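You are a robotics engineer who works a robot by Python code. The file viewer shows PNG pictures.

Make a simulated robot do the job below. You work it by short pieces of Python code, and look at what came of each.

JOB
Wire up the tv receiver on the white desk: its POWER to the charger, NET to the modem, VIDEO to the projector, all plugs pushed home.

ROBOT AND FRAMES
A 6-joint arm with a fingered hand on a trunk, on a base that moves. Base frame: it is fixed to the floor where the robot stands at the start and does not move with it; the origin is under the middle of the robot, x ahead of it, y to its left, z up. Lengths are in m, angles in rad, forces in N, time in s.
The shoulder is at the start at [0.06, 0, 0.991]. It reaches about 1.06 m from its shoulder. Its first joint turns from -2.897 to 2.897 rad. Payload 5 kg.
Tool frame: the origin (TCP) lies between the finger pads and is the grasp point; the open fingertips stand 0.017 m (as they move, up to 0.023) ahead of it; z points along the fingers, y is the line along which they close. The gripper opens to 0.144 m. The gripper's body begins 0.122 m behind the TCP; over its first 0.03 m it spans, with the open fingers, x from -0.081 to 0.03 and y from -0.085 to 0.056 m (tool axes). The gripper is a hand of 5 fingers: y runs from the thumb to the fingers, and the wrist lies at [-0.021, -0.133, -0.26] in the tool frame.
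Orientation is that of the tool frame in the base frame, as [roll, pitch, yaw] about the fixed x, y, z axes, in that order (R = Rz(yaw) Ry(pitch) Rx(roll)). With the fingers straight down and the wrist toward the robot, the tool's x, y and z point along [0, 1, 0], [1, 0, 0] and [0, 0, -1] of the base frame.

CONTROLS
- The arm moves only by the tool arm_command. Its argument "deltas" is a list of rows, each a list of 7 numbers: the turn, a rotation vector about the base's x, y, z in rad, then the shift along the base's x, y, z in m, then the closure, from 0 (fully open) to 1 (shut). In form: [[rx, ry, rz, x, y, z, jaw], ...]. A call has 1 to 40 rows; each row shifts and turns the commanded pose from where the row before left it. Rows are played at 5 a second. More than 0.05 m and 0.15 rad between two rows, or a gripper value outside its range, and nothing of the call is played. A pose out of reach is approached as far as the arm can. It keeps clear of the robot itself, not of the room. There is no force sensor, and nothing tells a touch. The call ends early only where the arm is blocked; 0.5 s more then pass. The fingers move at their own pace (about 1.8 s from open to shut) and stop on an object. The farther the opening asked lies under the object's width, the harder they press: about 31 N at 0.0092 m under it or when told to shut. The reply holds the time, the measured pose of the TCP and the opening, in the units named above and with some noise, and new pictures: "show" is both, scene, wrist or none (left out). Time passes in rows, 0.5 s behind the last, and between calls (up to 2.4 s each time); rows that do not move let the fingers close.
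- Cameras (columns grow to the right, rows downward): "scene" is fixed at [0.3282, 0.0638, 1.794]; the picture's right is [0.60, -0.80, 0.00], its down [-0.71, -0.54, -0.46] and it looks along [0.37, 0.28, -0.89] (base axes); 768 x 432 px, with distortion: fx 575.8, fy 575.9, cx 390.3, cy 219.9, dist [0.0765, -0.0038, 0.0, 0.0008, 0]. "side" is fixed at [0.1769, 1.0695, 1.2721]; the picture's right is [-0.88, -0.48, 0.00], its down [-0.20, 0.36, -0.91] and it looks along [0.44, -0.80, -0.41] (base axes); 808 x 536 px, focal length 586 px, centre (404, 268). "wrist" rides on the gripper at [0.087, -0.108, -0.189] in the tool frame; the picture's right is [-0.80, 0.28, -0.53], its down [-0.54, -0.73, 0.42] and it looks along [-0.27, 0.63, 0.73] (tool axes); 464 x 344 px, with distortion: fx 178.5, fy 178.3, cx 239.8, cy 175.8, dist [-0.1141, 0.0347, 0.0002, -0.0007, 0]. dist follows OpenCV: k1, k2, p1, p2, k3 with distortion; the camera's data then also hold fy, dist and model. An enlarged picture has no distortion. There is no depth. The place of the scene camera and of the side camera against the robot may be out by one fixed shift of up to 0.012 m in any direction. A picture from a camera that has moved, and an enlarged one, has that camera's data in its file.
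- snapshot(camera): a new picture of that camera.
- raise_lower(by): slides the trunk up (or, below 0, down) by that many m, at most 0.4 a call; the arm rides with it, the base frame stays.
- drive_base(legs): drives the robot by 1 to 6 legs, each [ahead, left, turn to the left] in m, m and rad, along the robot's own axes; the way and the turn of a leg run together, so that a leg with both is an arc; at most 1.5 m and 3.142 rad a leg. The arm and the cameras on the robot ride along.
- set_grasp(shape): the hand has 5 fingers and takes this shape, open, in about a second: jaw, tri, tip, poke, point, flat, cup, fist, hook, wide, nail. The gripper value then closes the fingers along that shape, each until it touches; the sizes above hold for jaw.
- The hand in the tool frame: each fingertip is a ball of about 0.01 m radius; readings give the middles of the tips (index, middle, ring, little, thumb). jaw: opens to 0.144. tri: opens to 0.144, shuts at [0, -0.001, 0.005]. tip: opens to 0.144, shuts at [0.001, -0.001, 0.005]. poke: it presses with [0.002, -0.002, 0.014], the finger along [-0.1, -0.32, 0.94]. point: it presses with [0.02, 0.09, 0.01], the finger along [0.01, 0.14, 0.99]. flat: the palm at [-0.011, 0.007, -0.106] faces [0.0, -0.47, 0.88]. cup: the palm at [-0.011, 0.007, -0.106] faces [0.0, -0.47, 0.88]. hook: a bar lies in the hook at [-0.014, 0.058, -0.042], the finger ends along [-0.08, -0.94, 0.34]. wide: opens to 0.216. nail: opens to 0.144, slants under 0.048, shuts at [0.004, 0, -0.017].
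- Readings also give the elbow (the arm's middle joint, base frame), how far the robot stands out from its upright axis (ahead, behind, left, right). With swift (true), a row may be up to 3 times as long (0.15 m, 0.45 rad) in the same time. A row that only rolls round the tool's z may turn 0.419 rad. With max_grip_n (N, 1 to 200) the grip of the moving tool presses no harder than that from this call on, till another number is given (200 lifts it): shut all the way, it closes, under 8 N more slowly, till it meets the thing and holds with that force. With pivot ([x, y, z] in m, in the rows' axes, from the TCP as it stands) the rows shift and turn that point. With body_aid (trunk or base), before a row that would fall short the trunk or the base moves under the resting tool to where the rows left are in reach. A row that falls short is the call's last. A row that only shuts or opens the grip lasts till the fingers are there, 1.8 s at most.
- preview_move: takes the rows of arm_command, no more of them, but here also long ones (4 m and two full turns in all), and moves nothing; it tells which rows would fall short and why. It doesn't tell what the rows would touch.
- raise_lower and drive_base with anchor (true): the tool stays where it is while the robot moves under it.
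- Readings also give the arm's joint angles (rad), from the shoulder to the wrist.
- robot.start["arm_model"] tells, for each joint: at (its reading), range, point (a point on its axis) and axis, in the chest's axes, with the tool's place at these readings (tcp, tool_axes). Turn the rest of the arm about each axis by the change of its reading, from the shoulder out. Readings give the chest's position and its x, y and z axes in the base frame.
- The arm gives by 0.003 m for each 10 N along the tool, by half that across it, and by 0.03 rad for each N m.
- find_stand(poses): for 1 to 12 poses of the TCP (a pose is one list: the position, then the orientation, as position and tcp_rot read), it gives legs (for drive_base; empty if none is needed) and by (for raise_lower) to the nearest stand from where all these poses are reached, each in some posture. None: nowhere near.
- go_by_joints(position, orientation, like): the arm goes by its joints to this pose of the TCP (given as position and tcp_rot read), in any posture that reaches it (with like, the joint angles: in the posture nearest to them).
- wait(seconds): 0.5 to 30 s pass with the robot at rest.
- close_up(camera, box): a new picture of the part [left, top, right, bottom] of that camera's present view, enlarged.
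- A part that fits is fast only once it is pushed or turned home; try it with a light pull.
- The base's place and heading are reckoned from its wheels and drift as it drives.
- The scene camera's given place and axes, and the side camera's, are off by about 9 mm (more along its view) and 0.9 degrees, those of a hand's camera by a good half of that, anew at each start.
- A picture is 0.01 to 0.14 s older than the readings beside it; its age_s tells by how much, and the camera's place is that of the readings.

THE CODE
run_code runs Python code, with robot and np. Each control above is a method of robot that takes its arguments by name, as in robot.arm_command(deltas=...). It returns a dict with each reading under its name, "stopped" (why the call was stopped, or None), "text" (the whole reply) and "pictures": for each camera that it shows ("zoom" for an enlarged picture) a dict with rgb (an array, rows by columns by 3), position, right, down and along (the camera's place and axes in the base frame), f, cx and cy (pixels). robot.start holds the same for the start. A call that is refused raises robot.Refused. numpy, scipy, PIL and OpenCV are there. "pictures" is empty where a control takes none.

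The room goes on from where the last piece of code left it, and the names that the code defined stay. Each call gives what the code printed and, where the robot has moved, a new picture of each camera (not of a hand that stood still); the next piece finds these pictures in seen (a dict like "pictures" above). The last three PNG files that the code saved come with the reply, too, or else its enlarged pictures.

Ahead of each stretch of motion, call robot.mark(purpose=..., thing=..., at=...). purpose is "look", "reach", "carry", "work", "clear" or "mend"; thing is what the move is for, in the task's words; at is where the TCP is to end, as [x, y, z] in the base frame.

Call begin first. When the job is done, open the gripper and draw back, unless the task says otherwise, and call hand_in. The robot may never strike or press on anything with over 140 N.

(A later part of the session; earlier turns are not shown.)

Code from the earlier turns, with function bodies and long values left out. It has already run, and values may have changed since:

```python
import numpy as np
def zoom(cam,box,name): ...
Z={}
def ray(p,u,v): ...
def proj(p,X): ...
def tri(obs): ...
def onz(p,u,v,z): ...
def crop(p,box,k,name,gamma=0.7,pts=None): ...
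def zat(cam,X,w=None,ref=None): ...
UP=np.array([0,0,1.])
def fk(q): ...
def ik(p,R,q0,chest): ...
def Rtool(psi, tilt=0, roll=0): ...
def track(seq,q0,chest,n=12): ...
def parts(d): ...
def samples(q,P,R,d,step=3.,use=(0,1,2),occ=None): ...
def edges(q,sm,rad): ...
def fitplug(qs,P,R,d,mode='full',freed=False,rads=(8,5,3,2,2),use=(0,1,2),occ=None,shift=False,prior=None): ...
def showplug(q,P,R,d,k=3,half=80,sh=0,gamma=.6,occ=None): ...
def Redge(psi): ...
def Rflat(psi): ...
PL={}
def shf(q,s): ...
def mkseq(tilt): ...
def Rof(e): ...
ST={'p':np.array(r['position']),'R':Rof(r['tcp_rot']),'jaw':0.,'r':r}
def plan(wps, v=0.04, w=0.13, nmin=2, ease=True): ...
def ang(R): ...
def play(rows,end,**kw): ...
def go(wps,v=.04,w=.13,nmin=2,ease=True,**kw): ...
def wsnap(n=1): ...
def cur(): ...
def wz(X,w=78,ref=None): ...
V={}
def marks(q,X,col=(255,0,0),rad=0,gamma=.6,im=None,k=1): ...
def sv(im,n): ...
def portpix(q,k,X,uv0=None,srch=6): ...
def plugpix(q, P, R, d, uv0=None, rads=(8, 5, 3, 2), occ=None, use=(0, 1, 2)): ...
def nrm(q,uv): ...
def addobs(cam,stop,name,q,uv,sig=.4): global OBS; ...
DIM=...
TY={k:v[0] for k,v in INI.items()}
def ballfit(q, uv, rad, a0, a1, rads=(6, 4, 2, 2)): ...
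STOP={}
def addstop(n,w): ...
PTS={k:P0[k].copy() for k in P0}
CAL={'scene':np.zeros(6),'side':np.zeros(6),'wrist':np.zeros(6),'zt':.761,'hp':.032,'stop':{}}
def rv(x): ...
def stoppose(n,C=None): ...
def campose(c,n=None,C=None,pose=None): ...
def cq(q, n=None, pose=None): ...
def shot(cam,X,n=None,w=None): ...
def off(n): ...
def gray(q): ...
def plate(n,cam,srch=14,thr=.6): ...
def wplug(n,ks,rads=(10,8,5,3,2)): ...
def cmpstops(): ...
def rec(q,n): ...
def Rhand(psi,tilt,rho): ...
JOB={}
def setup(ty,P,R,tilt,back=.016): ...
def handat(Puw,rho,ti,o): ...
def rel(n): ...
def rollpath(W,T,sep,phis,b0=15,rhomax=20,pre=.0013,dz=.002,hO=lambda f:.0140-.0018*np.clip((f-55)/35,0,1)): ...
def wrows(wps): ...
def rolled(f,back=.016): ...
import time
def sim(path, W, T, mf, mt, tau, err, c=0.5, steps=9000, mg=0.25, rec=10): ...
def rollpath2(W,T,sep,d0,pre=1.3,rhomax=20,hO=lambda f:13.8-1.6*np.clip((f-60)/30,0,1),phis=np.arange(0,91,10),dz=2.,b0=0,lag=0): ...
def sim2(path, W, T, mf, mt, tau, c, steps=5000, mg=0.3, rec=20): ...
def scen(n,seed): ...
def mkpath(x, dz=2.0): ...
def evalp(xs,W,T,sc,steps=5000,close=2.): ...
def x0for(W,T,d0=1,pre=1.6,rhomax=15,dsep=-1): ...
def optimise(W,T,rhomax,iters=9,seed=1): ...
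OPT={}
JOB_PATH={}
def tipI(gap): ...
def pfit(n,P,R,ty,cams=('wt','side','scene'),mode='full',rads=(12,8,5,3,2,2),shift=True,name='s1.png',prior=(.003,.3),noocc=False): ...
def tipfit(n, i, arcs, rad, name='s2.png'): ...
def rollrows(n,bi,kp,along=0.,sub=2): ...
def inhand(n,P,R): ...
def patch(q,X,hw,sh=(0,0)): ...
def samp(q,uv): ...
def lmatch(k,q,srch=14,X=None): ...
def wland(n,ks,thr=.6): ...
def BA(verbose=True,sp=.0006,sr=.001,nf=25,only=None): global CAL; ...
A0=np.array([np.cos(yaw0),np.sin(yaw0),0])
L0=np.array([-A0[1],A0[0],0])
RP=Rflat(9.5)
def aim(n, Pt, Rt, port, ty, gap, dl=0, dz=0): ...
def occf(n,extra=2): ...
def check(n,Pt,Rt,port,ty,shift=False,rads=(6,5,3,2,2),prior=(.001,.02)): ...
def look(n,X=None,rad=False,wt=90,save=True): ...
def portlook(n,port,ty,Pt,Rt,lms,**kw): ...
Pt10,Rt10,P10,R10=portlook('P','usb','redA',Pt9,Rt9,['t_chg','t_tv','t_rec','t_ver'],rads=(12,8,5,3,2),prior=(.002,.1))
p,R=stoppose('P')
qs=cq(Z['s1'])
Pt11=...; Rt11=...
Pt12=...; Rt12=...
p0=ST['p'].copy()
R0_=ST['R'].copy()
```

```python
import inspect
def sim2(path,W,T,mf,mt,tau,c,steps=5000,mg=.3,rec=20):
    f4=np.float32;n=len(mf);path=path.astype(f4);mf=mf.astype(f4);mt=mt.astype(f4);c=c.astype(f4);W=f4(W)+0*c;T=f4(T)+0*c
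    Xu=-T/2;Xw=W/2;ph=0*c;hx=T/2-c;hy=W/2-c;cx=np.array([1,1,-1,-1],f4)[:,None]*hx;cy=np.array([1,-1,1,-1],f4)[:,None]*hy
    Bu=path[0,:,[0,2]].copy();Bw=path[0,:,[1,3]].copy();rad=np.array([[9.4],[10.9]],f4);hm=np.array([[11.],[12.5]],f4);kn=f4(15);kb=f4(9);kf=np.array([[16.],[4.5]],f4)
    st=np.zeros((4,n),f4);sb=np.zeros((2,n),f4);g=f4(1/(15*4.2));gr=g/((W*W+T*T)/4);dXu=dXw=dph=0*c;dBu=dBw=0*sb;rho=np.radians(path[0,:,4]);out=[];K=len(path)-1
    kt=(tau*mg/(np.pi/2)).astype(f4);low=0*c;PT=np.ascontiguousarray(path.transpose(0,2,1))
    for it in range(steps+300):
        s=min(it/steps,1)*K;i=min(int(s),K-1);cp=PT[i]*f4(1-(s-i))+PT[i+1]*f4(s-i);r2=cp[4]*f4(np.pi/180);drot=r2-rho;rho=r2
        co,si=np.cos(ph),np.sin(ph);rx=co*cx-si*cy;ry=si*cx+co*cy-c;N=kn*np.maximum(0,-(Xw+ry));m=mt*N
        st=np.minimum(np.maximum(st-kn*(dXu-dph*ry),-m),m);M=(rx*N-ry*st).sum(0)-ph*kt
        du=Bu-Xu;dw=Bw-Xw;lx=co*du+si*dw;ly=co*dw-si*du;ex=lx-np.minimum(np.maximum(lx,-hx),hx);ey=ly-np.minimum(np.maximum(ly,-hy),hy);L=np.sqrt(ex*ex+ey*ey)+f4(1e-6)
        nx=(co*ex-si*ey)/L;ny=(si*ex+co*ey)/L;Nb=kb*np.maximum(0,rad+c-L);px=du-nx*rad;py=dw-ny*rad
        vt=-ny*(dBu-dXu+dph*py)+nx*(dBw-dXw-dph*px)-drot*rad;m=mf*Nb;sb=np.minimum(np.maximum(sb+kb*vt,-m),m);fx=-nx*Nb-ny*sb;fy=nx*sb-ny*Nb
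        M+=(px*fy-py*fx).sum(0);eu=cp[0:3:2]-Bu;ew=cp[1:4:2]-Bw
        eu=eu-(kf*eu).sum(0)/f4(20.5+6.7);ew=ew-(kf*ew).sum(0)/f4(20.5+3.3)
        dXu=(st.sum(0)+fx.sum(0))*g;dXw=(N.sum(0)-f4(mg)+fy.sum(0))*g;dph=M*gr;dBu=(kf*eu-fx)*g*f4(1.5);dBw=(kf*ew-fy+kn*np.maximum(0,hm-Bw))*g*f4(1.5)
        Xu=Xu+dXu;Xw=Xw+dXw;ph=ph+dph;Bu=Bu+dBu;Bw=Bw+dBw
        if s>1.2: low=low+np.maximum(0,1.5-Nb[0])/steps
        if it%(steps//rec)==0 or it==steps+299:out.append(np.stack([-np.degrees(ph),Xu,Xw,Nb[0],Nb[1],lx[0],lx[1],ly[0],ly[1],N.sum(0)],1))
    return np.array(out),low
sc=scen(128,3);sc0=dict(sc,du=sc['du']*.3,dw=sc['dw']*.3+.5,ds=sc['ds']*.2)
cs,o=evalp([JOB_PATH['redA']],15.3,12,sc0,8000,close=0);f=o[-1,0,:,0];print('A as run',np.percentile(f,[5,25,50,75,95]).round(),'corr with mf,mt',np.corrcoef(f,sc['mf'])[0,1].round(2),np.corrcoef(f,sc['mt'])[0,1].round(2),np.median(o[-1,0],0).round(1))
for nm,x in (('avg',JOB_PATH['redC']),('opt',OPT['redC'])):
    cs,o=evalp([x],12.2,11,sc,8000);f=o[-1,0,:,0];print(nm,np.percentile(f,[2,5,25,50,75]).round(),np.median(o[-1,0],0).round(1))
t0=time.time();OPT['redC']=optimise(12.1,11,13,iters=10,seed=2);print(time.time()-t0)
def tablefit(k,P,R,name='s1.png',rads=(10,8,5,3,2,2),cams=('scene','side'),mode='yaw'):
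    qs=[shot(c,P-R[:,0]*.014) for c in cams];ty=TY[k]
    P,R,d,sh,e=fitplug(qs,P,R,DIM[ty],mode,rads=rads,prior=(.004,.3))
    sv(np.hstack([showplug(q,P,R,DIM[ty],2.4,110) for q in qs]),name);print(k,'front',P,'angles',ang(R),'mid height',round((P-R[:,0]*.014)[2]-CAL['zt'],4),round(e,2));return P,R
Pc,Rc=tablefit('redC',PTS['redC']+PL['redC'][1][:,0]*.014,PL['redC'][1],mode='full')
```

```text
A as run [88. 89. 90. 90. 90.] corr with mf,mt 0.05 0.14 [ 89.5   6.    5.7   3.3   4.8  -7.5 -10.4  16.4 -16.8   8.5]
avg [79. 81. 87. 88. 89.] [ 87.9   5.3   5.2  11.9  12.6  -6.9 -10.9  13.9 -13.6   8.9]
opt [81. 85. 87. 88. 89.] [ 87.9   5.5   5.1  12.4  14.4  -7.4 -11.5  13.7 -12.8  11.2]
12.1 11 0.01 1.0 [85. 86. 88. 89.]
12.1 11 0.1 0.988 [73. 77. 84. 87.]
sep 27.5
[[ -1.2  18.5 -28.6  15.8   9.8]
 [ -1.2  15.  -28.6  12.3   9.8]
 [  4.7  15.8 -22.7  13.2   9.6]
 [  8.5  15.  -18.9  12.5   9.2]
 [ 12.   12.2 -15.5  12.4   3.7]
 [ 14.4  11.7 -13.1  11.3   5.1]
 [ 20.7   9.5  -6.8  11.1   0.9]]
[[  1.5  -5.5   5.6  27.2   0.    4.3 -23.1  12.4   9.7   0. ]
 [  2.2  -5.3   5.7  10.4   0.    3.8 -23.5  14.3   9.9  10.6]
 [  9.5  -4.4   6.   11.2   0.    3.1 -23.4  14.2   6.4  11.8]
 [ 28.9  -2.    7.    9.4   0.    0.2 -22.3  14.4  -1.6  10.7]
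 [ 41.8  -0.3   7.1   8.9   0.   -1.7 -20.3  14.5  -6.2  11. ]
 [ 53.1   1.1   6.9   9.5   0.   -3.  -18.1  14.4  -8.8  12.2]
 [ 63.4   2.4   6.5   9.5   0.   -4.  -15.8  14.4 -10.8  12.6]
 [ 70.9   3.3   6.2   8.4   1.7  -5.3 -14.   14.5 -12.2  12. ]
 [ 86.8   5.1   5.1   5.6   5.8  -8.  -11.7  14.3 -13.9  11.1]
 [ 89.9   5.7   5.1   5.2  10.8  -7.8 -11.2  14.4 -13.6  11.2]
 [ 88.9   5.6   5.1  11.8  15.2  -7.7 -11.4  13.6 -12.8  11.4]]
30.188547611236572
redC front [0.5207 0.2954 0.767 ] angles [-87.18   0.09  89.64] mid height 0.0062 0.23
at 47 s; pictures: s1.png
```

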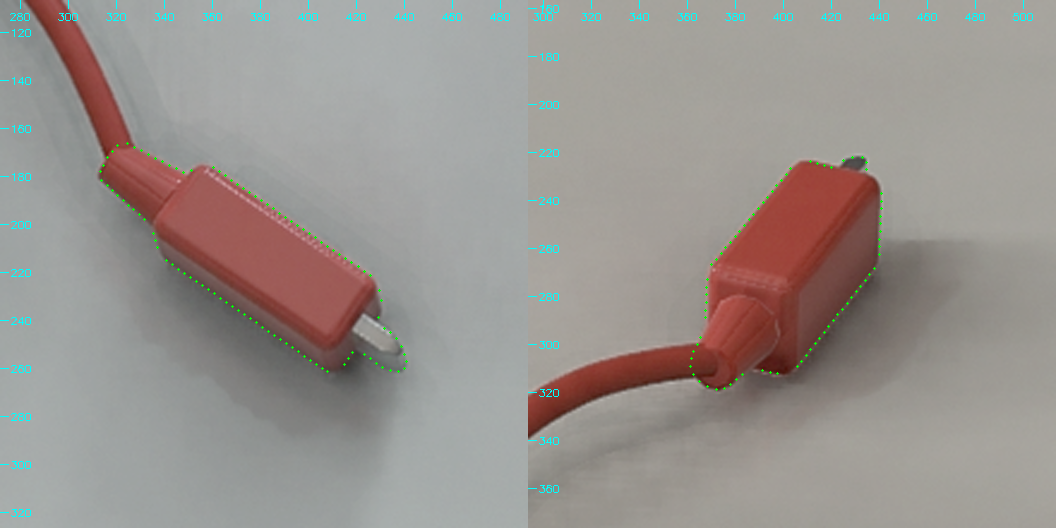

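```python
from scipy.ndimage import gaussian_filter1d
JOB_PATH['redC']=.5*OPT['redC']+.5*JOB_PATH['redC'];xp=JOB_PATH['redC'];kp=mkpath(xp);print(xp[0],kp.round(1))
def prestart(ty,P,R,tilt,back,o,h=.003):
    setup(ty,P,R,tilt,back);xp=JOB_PATH[ty];kp=mkpath(xp);gap=(xp[0]-20.0)*1e-3;ti=np.array([.0016,gap/2+.0089,.006])
    p,Rh=handat([kp[1,0]*1e-3,JOB['W']+.0093+h],kp[1,4],ti,o);return p,Rh,1-gap/.144,kp
oM=stoppose('M')[0]-STOP['M']['cp'];oJ=stoppose('J')[0]-STOP['J']['cp'];print(oM,oJ)
ps_,Rs,jw,kp=prestart('redC',Pc,Rc,5,.0175,oJ,.004);print(ps_,jw)
p0=ST['p'].copy()
robot.mark(purpose='clear',thing='red power cable, USB plug',at=(p0+UP*.03).tolist())
r=play(*wrows([(p0+A0*.001+UP*.002,None,.84),(p0+UP*.006,None,.84),(p0-A0*.003+UP*.016,None,.84)]))
robot.mark(purpose='reach',thing='red power cable, small plug',at=ps_.tolist())
rows,end=plan([(p0-A0*.03+UP*.045,Rhand(0,9,0),.84),([.60,.38,.84],Rhand(-62,6,5),jw),(ps_+UP*.02,Rs,jw),(ps_,Rs,jw)],v=.04,w=.13)
# one clean step of the fingers, early on the way
k=np.argmax(rows[:,6]>.86);rows[:k,6]=.84;rows[k:,6]=jw
print(robot.preview_move(deltas=rows.tolist())['text'])
r=play(rows,end,max_grip_n=14)
T_=look('T',rad=True)
```

```text
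28.26805054086529 [[ -1.   19.4 -29.1  16.3  10.3]
 [ -1.   15.9 -29.1  12.8  10.3]
 [  4.3  16.3 -23.8  13.2  10.3]
 [  8.4  15.6 -19.7  12.8   9.7]
 [ 12.1  13.4 -16.2  12.5   5.7]
 [ 15.1  12.1 -13.1  11.7   4.8]
 [ 20.4   9.8  -7.8  11.4   0.8]]
[-0.0004 -0.0015  0.0002] [-0.0007 -0.0014  0.0007]
[0.5297 0.3168 0.7888] 0.9425829823551022
t 48.4 rows 3 pos [0.7676, 0.5022, 0.8194] err mm [-1.7 -0.5  0. ] rot err deg [-0.14  0.18  0.13] open 0.0215 
 tips [0.0018, 0.0191, 0.0047] [0.0045, -0.0177, 0.0029] q [-0.356, 0.569, 0.0, 1.274, -1.066, 1.599, 1.573]
every row is in reach
fingertips at the last pose, as now bent (base frame): [[0.509, 0.313, 0.788], [0.547, 0.335, 0.865], [0.55, 0.36, 0.872], [0.552, 0.377, 0.878], [0.545, 0.312, 0.784]]
t 52.3 rows 17 pos [0.5297, 0.316, 0.7895] err mm [ 0.  -0.8  0.7] rot err deg [-0.01  0.04  0.17] open 0.0077 
 tips [0.0022, 0.0137, 0.0063] [0.0001, -0.0148, 0.0051] q [0.024, 0.541, 0.0, 1.482, -1.131, 2.519, 2.098]
stop T cmd [0.5297 0.3168 0.7888] read-cmd [ 0.  -0.8  0.7] cam-cmd [-0.8 -2.2  2.6] rot read [-0.01  0.04  0.17] cam [-0.02  0.15 -0.01]
at 52 s; pictures: scene, wrist, side, s1.png, s2.png, s3.png
```

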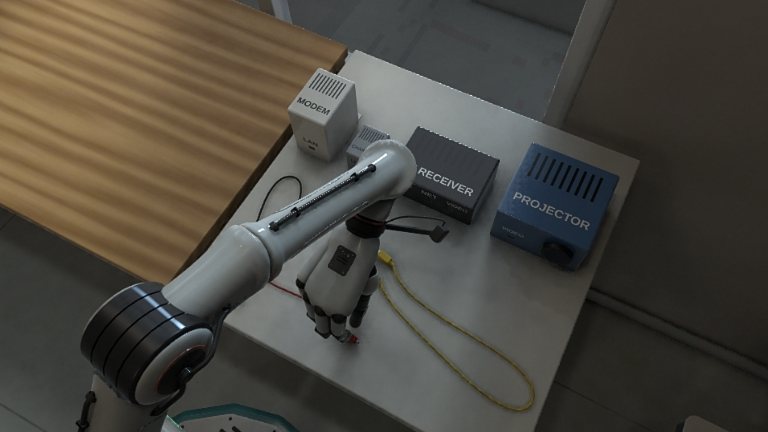

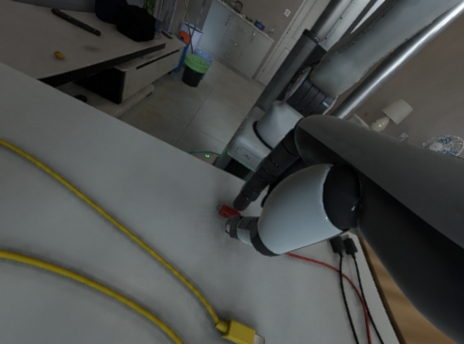

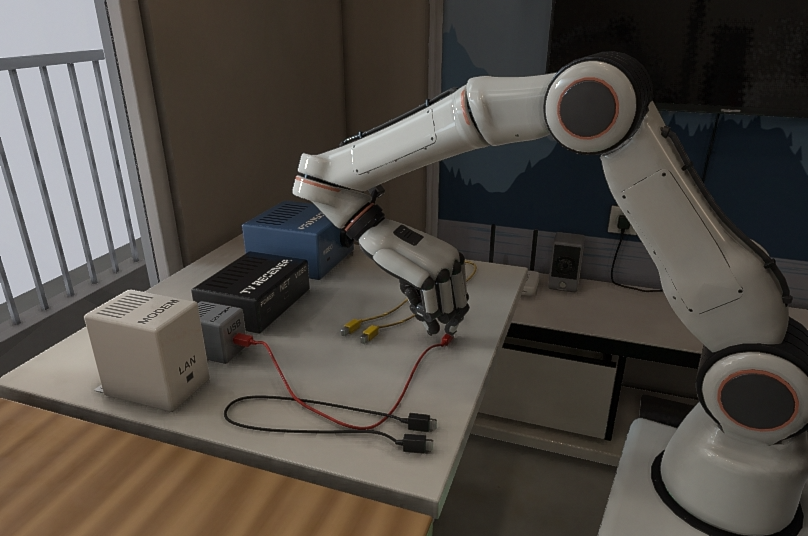

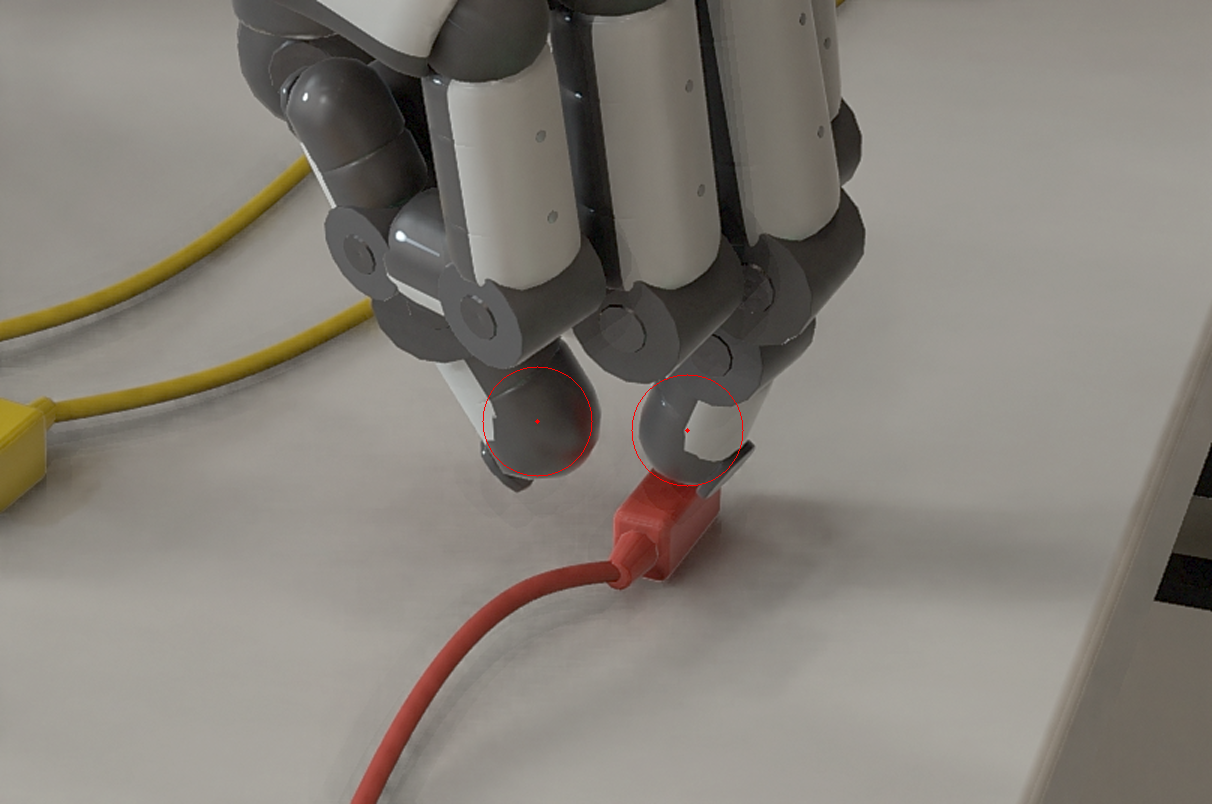

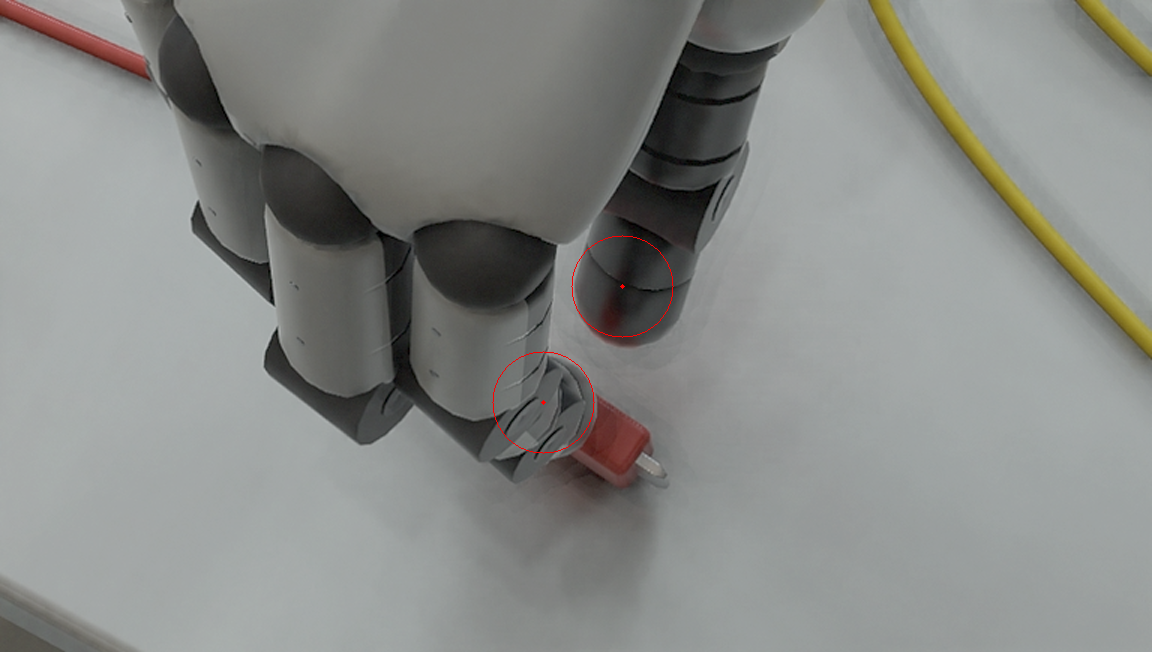

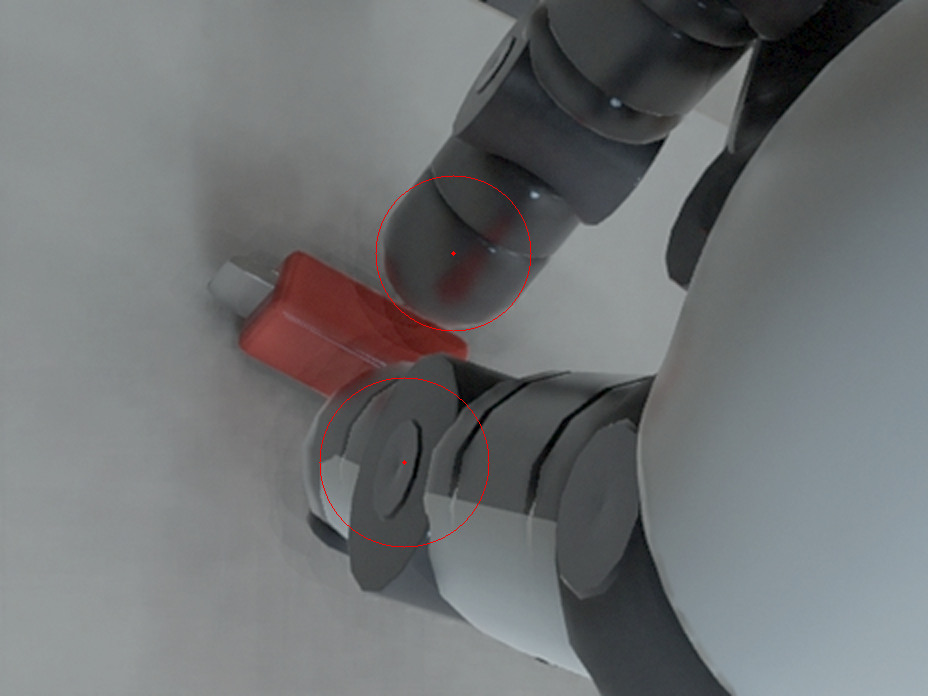

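```python
def seated(port,ty,name='s3.png',cams=('side','scene')):
    qs=[shot(c,PTS[port]-A0*.014) for c in cams]
    P,R,d,sh,e=fitplug(qs,PTS[port],RP,DIM[ty],'full',rads=(6,4,3,2,2),use=(0,2),prior=(.002,.05))
    print(port,'body front against port (in,left,up) mm',(RP.T@(P-PTS[port])*1e3).round(2),'angles',ang(RP.T@R),round(e,2))
    if name: sv(np.hstack([showplug(q,P,R,DIM[ty],3,100) for q in qs]),name)
def preroll(n,P,R,ty,tilt,back,arcs=None):
    plate(n,'scene');plate(n,'side');BA(False,nf=10)
    P,R=pfit(n,P,R,ty,rads=(10,8,5,3,2,2))
    bi=tipfit(n,0,arcs or {'wt':(45,200),'side':(100,215)},.0094)
    setup(ty,P,R,tilt,back);JOB['piv'][2]=(P-R[:,0]*back)[2]-JOB['W']/2;print('pivot',JOB['piv'],'desk',round(CAL['zt'],4));rel(n)
    d_=bi-JOB['piv'];print('index seen u %.1f w %.1f along %.1f'%(d_@JOB['u']*1e3,d_[2]*1e3,d_@JOB['a']*1e3))
    return P,R,bi
Pc,Rc,bi=preroll('T',Pc,Rc,'redC',5,.0175)
bt=tipfit('T',4,{'side':(-25,85),'scene':(10,170)},.0108,'s4.png');print('sep',np.linalg.norm(bt-bi))
seated('usb','redA',cams=('side',))
```

```text
plate T scene [2.05 5.96] 0.92
plate T side [5.18 3.14] 0.76
front [0.5206 0.2956 0.7674] yaw/pitch/roll [-87.08   0.52  88.99] mid height 0.0065 e 0.23 shifts [[0.0, 0.0], [-0.4, -0.1], [0.8, 0.4]]
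tip 0 r 9.4 tool [0.0021 0.0137 0.0055] reading [0.0022 0.0137 0.0063]
pivot [0.5143 0.3128 0.7612] desk 0.7608
index u -0.1 w 25.1 along 0.9
thumb u -28.3 w 21.0 along -1.2
index seen u -0.3 w 25.9 along 0.8
tip 4 r 10.7 tool [ 0.0007 -0.0152  0.0043] reading [ 0.0001 -0.0148  0.0051]
sep 0.02900632189491401
usb body front against port (in,left,up) mm [-0.17  0.3  -0.02] angles [-2.76  0.51 -1.48] 0.01
at 52 s; pictures: s2.png, s4.png, s3.png
```

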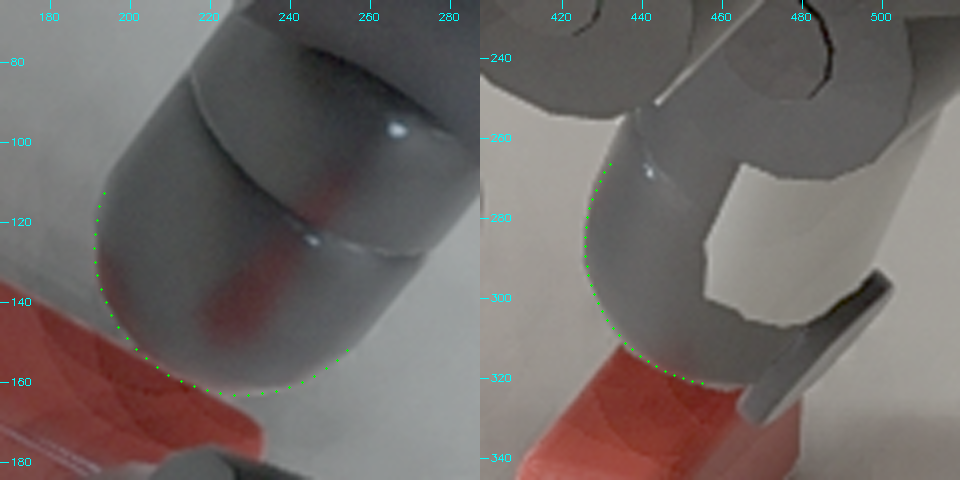

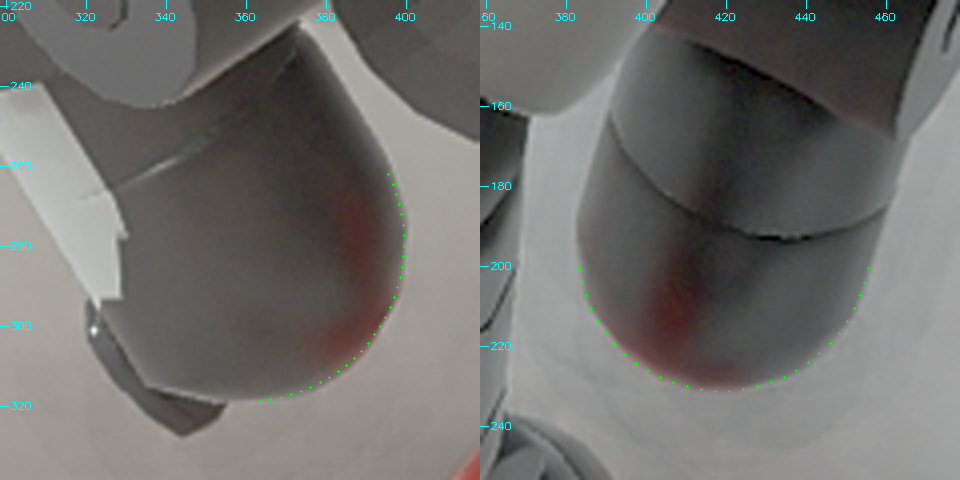

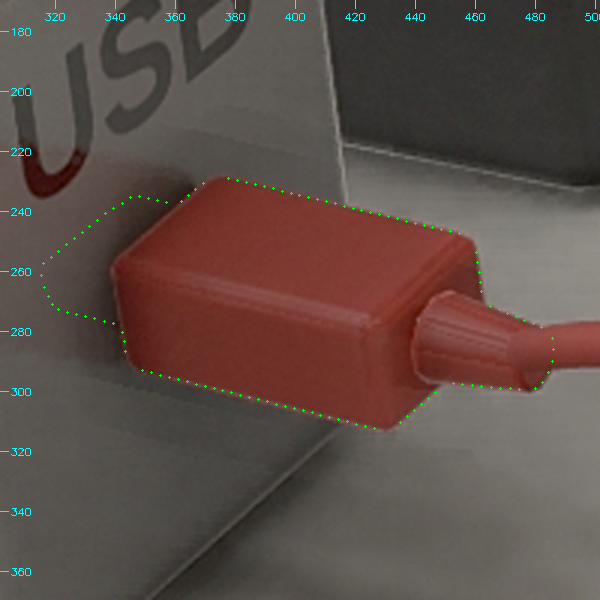

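```python
rows,end=rollrows('T',bi,kp,0.);print(robot.preview_move(deltas=rows.tolist())['text'])
robot.mark(purpose='work',thing='red power cable, small plug (roll it flat into the pinch)',at=end[0].tolist())
r=play(rows,end)
U_=look('U',save=False)
def postroll(n,ty,back):
    plate(n,'scene');plate(n,'side');BA(False,nf=10)
    P,R=pfit(n,*rolled(87,back),ty,rads=(12,8,5,3,2,2));sv(marks(V[n]['side'],P,k=1.5),'s2.png');sv(marks(V[n]['wt'],P,k=2),'s3.png')
    print('true-cmd',(stoppose(n)[0]-STOP[n]['cp'])*1e3);return inhand(n,P,R)
Pt,Rt=postroll('U','redC',.0175)
```

```text
every row is in reach
fingertips at the last pose, as now bent (base frame): [[0.494, 0.312, 0.77], [0.514, 0.333, 0.841], [0.517, 0.357, 0.851], [0.518, 0.374, 0.859], [0.523, 0.315, 0.77]]
t 55.1 rows 12 pos [0.5075, 0.3136, 0.7768] err mm [-0.9 -2.9  1.7] rot err deg [-0.09 -0.23 -0.06] open 0.0118 
 tips [0.0017, 0.0143, 0.0056] [-0.0002, -0.0158, 0.0039] q [0.031, 0.36, 0.0, 1.716, -0.85, 2.121, 2.384]
stop U cmd [0.5084 0.3165 0.7751] read-cmd [-0.9 -2.9  1.7] cam-cmd [-0.6 -3.2  2.3] rot read [-0.09 -0.23 -0.06] cam [-0.02 -0.37 -0.03]
plate U scene [-0.22 -1.22] 0.89
plate U side [-2.45 -1.51] 0.77
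front [0.5098 0.2953 0.7674] yaw/pitch/roll [-85.24  -0.3  -14.27] mid height 0.0069 e 0.26 shifts [[0.0, 0.0], [-0.1, -0.5], [0.1, 0.2]]
true-cmd [ 0.0658 -1.5979  2.0187]
in hand: front [18.7 -0.5 11.4] angles [  1.88  -5.33 -13.62] tips in plug frame [array([-17.9, -14.8,   0.7]), array([-19. ,  14.1,   9.4])]
at 55 s; pictures: scene, wrist, side, s1.png, s2.png, s3.png
```

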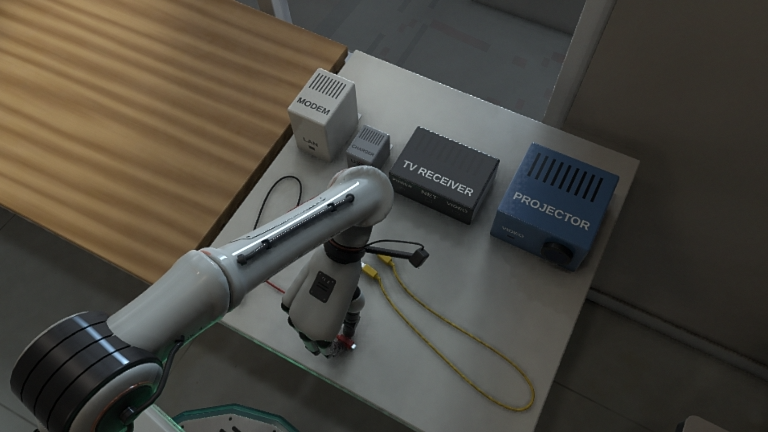

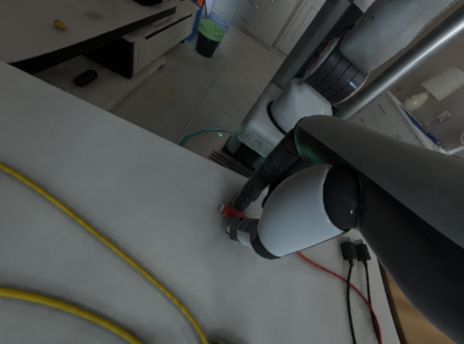

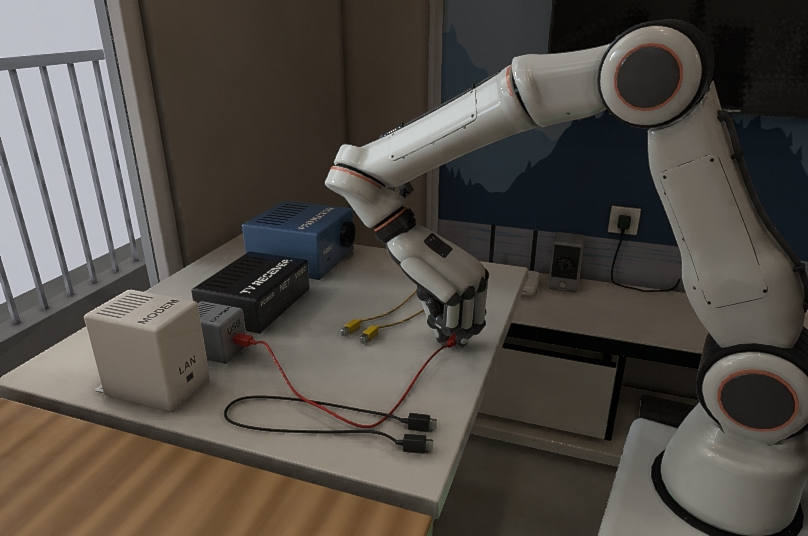

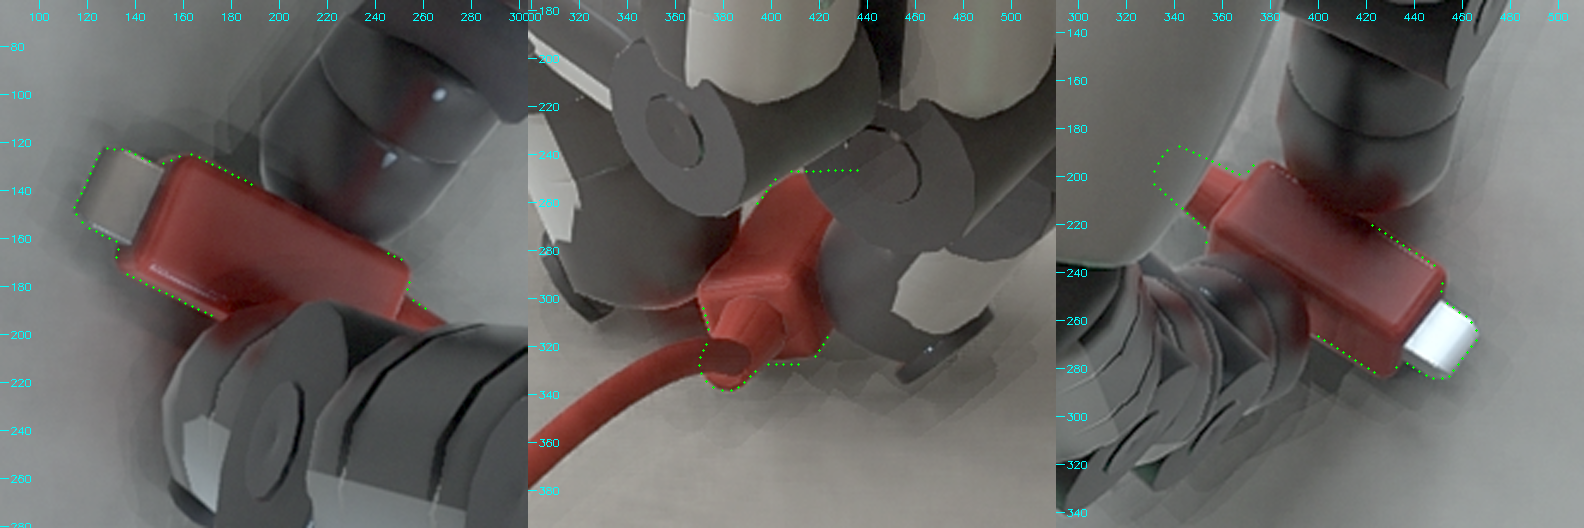

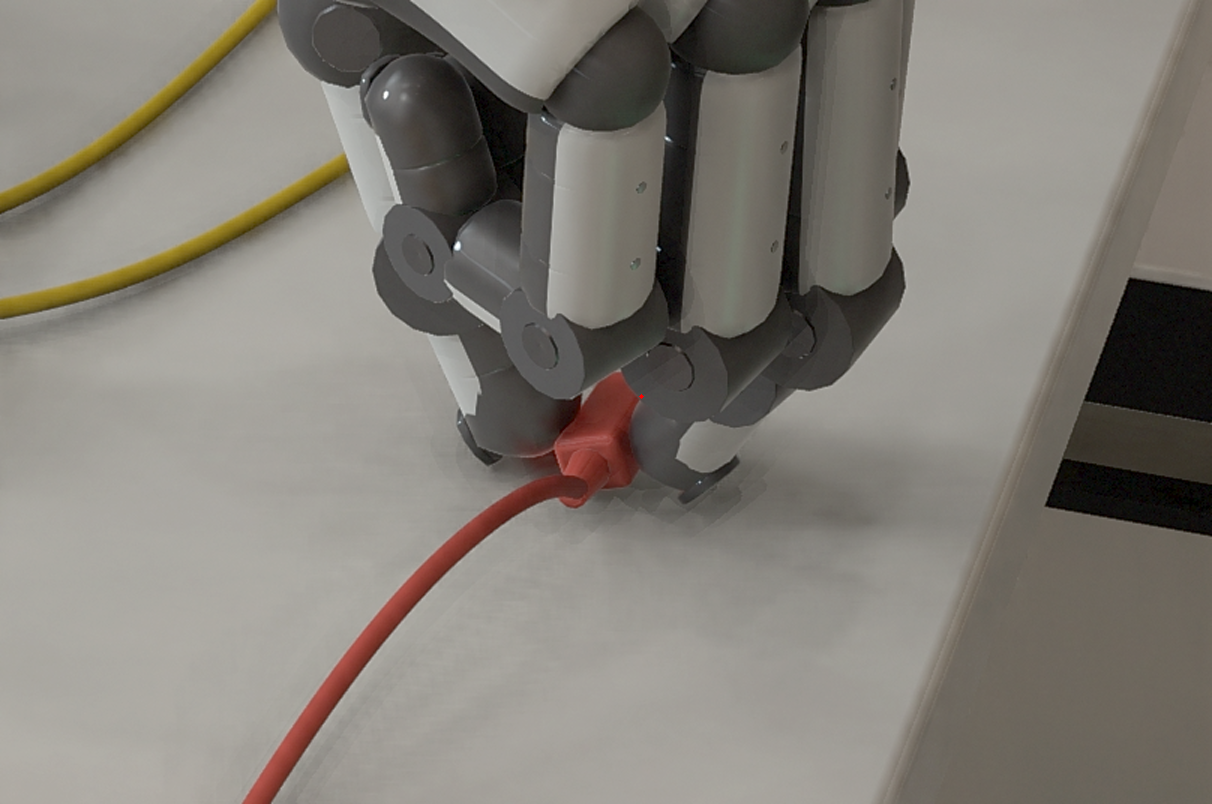

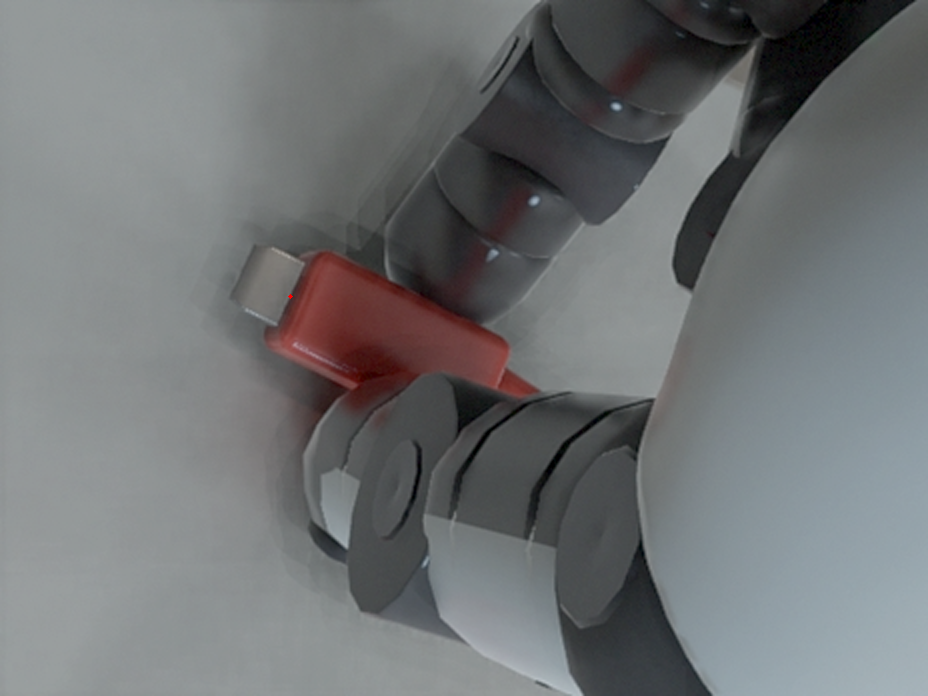

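```python
def aim(n,Pt,Rt,port,ty,gap,dl=0,dz=0,o=None):
    p,R=stoppose(n);dR=R@STOP[n]['cR'].T if o is None else np.eye(3);o=p-STOP[n]['cp'] if o is None else o
    Rh=RP@Rt.T;P=PTS[port]-A0*(DIM[ty][3]+gap)+L0*dl+UP*dz
    return P-Rh@Pt-o,dR.T@Rh
pa,Ra=aim('U',Pt+[0,.0007,.001],Rt,'pow','redC',.007,o=oM);print(pa,ang(Ra))
robot.mark(purpose='carry',thing='red power cable, small plug to POWER',at=pa.tolist())
r=play(*wrows([(None,None,1.)]),max_grip_n=20)
p0=ST['p'].copy()
rows,end=plan([(p0+[0,0,.012],None,None),(p0+[.015,.02,.04],Rhand(-72,5,-2),None),([.64,.395,.82],Rhand(-20,5,-10),None),(pa-A0*.03+UP*.002,Ra,None),(pa,Ra,None)],v=.03,w=.11)
print(robot.preview_move(deltas=rows.tolist())['text'])
r=play(rows,end)
Pt1,Rt1,P1,R1=portlook('V','pow','redC',Pt+[0,.0007,.001],Rt,['t_chg','t_tv','t_rec','t_ver','t_pro'],rads=(12,8,5,3,2,2),prior=(.002,.1))
```

```text
[0.7739 0.4036 0.8029] [  6.4    4.73 -13.85]
t 55.8 rows 1 pos [0.5074, 0.3137, 0.7772] err mm [-1.  -2.8  2.1] rot err deg [-0.03 -0.22 -0.06] open 0.0112 
 tips [0.0026, 0.0138, 0.0052] [-0.0002, -0.0158, 0.0039] q [0.031, 0.361, 0.0, 1.714, -0.85, 2.124, 2.381]
every row is in reach
fingertips at the last pose, as now bent (base frame): [[0.777, 0.39, 0.796], [0.757, 0.388, 0.874], [0.733, 0.386, 0.884], [0.717, 0.383, 0.892], [0.771, 0.419, 0.804]]
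t 60.3 rows 20 pos [0.7744, 0.4014, 0.8035] err mm [ 0.5 -2.2  0.6] rot err deg [-0.2   0.3   0.06] open 0.003 
 tips [0.0021, 0.01, 0.006] [0.0008, -0.0117, 0.0042] q [-0.127, 0.56, 0.0, 1.285, -0.86, 1.491, 1.299]
stop V cmd [0.7739 0.4036 0.8029] read-cmd [ 0.5 -2.2  0.6] cam-cmd [ 0.  -3.4  1.9] rot read [-0.2   0.3   0.06] cam [-0.18  0.21 -0.06]
plate V scene [3.39 0.2 ] 0.91
V t_chg 0.66 [0.6 1.6]
V t_tv 0.86 [1.4 0.9]
V t_rec 0.94 [2.  0.5]
V t_ver 0.97 [2.3 0. ]
V t_pro 0.98 [ 3.4 -0.8]
true-cmd (in,left,up) [-0.1 -2.2  0.9]
front [0.7948 0.4086 0.7933] yaw/pitch/roll [10.19 -6.03 29.39] mid height 0.0341 e 0.19 shifts [[0.0, 0.0], [0.0, 0.0]]
in hand: front [20.4 -1.9 12.9] angles [  1.18 -11.08  15.53] tips in plug frame [array([-19.6, -10.2,   6.2]), array([-20.7,  11.1,   1.9])]
tip against port (in, left, up) mm [-4.69  1.41 -0.01] body front [-11.32   1.33   0.69] angles [ 0.69 -6.03 29.39]
at 60 s; pictures: scene, wrist, side, s1.png, s2.png, s3.png
```

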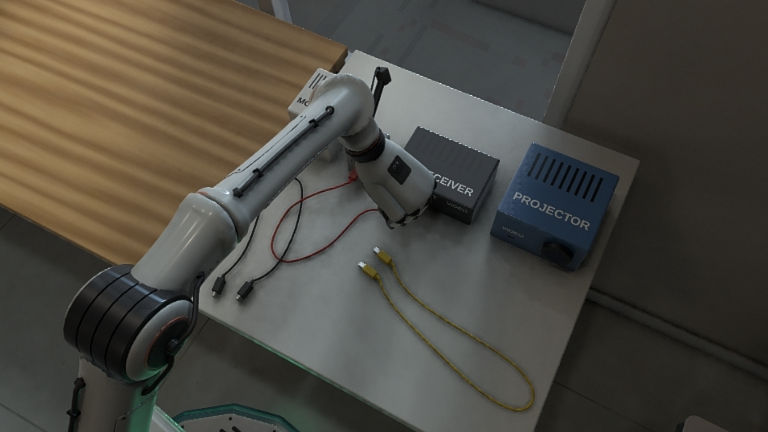

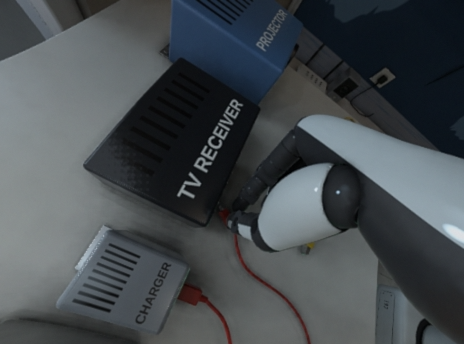

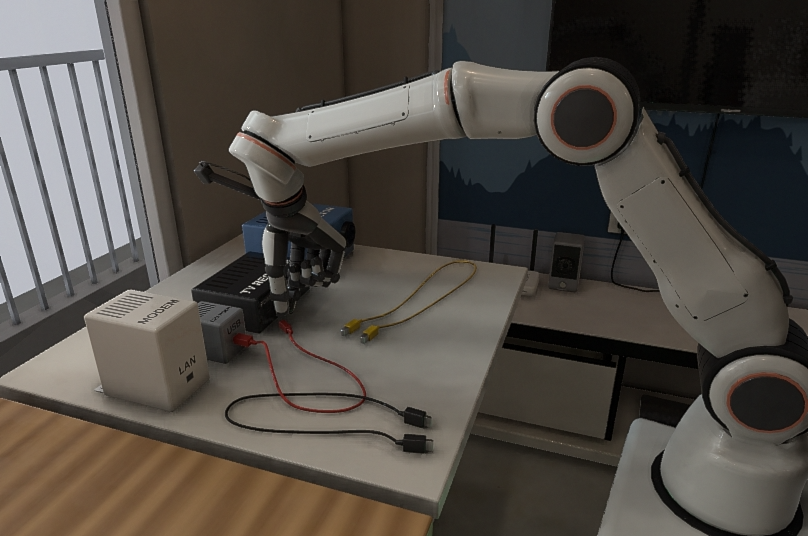

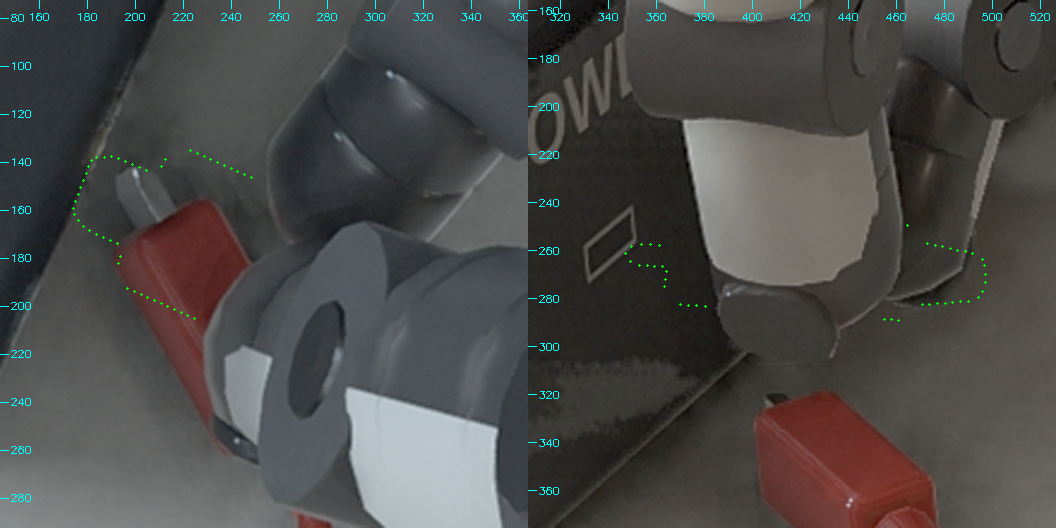

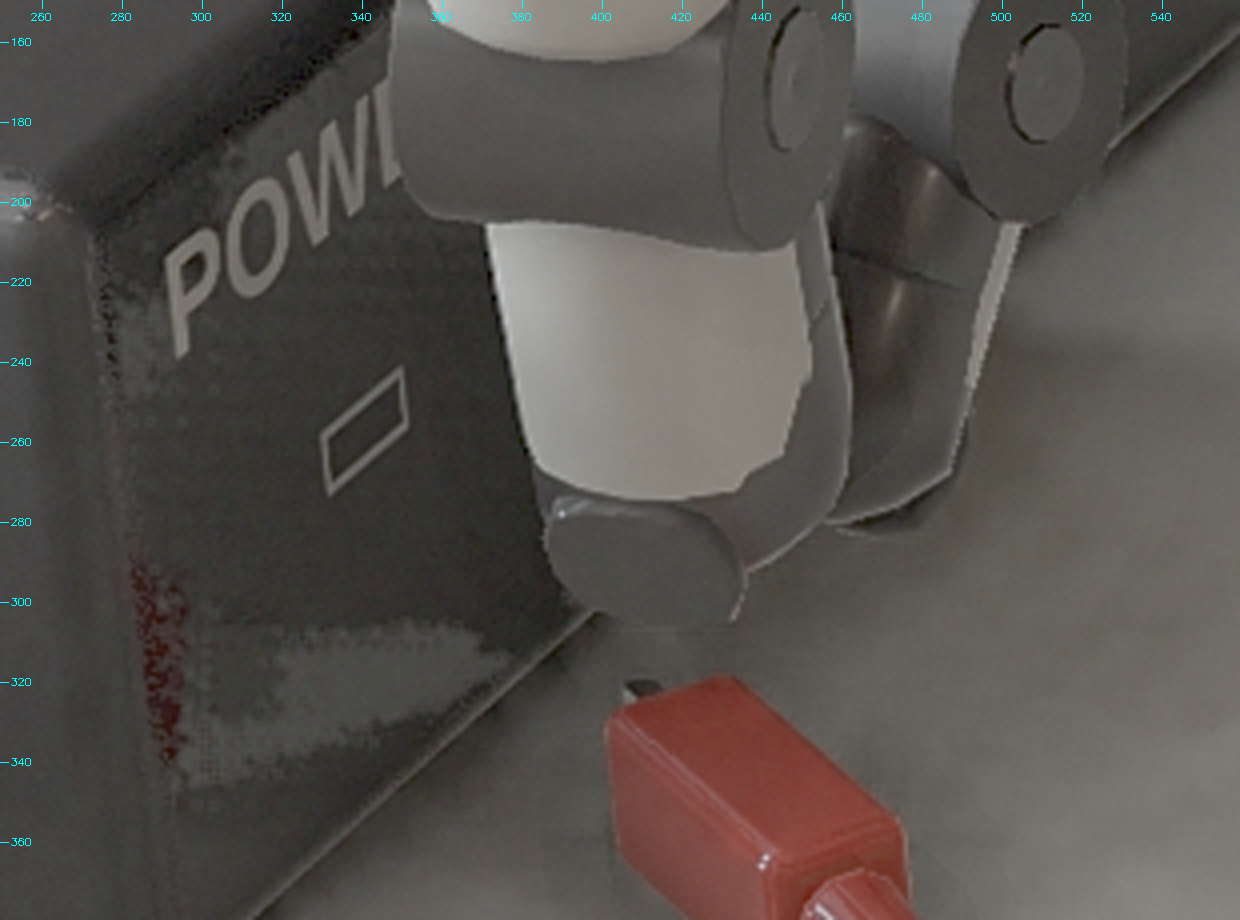

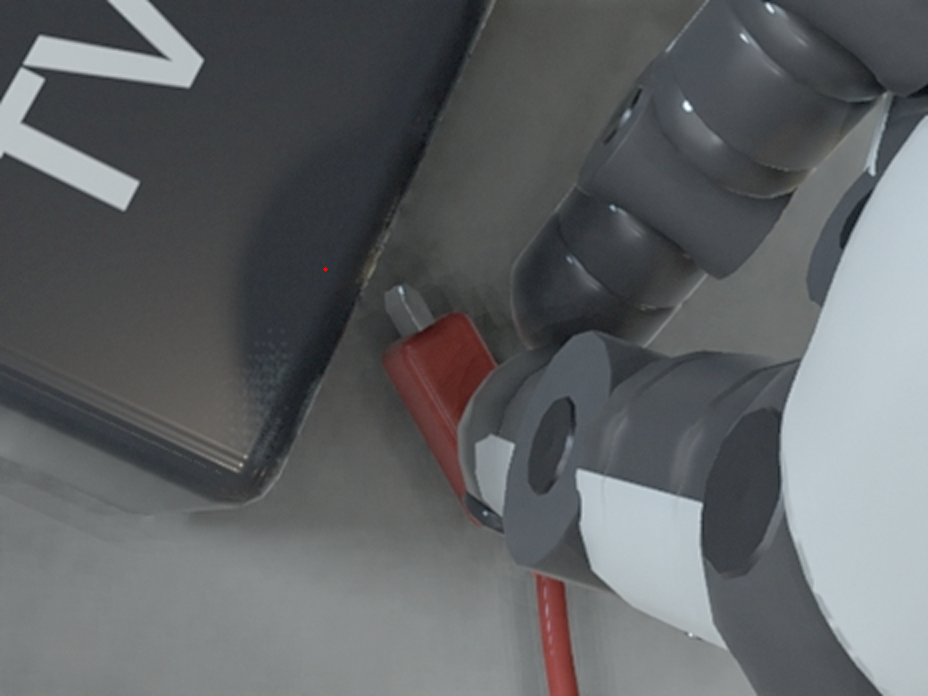

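```python
n='V';D=V[n];D['side']=shot('side',np.array([.775,.415,.77]));D['wt']=shot('wrist',np.array([.775,.415,.77]),n,90)
qw=cq(V[n]['fq']['wt'],n);tipw=onz(qw,201,150,CAL['zt']+.006);print(tipw,onz(qw,214,174,CAL['zt']+.006))
sv(marks(D['side'],tipw,k=1.5),'s2.png')
R1=Redge(-28);P1=onz(qw,214,174,CAL['zt']+.006)
Pc,Rc=pfit(n,P1,R1,'redC',cams=('wt','side'),mode='yaw',rads=(16,12,8,5,3,2,2),prior=(.002,.3))
print('front against POWER (in,left,up)',RP.T@(Pc-PTS['pow'])*1e3)
# thumb joints in the tool frame, from earlier side pictures
def tooltri(l):
    ob=[]
    for n_,u_,v_ in l:
        q=cq(V[n_]['side']);p,R=stoppose(n_);ob.append((dict(q,position=R.T@(q['position']-p),right=R.T@q['right'],down=R.T@q['down'],along=R.T@q['along']),u_/1.5,v_/1.5))
    return tri(ob)
print('MP cap',tooltri([('L',428,178),('U',347,37),('K',326,80),('M',634,96)]));print('IP cap',tooltri([('L',503,373),('M',654,303),('K',403,297)]))
qs=cq(Z['s1']);q2=cq(Z['s2'])
for nm,X in (('charger front right',onz(qs,474,343,PTS['t_chg'][2])),('charger front left',onz(qs,391,306,PTS['t_chg'][2])),('modem right',onz(qs,320,216,PTS['t_mod'][2])),('modem left',onz(qs,196,165,PTS['t_mod'][2])),('rcv left',onz(q2,145,186,PTS['t_tv'][2])),('rcv right',onz(q2,509,344,PTS['t_tv'][2])),('prj left',onz(cq(Z['s3']),187,130,PTS['t_pro'][2]))): print(nm,(RP.T@(X-PTS['pow'])*1e3).round(1))
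```

```text
[0.7919 0.3996 0.7667] [0.7852 0.4028 0.7667]
front [0.7878 0.4017 0.767 ] yaw/pitch/roll [-24.81   0.    90.  ] mid height 0.0063 e 0.06 shifts [[0.0, 0.0], [0.0, -0.1]]
front against POWER (in,left,up) [-19.3908  -4.3706 -25.5904]
MP cap (array([-0.0117, -0.0441, -0.0725]), [array([ 0.0003,  0.0001, -0.0004]), array([-0.0006, -0.001 ,  0.0001]), array([0.0001, 0.001 , 0.0003]), array([ 0.0002, -0.0001, -0.    ])])
IP cap (array([-0.014 , -0.0317, -0.0298]), [array([ 0.0004, -0.001 ,  0.0005]), array([-0.0011,  0.0005,  0.0002]), array([ 0.0007,  0.0006, -0.0006])])
charger front right [ 3.  69.5 37.9]
charger front left [  3.1 124.5  37.9]
modem right [  3.6 165.   98. ]
modem left [  1.7 245.8  98. ]
rcv left [ 1.6 29.2 33. ]
rcv right [   3.4 -145.4   33. ]
prj left [   3.  -189.9   68.2]
at 60 s; pictures: s2.png, s1.png
```

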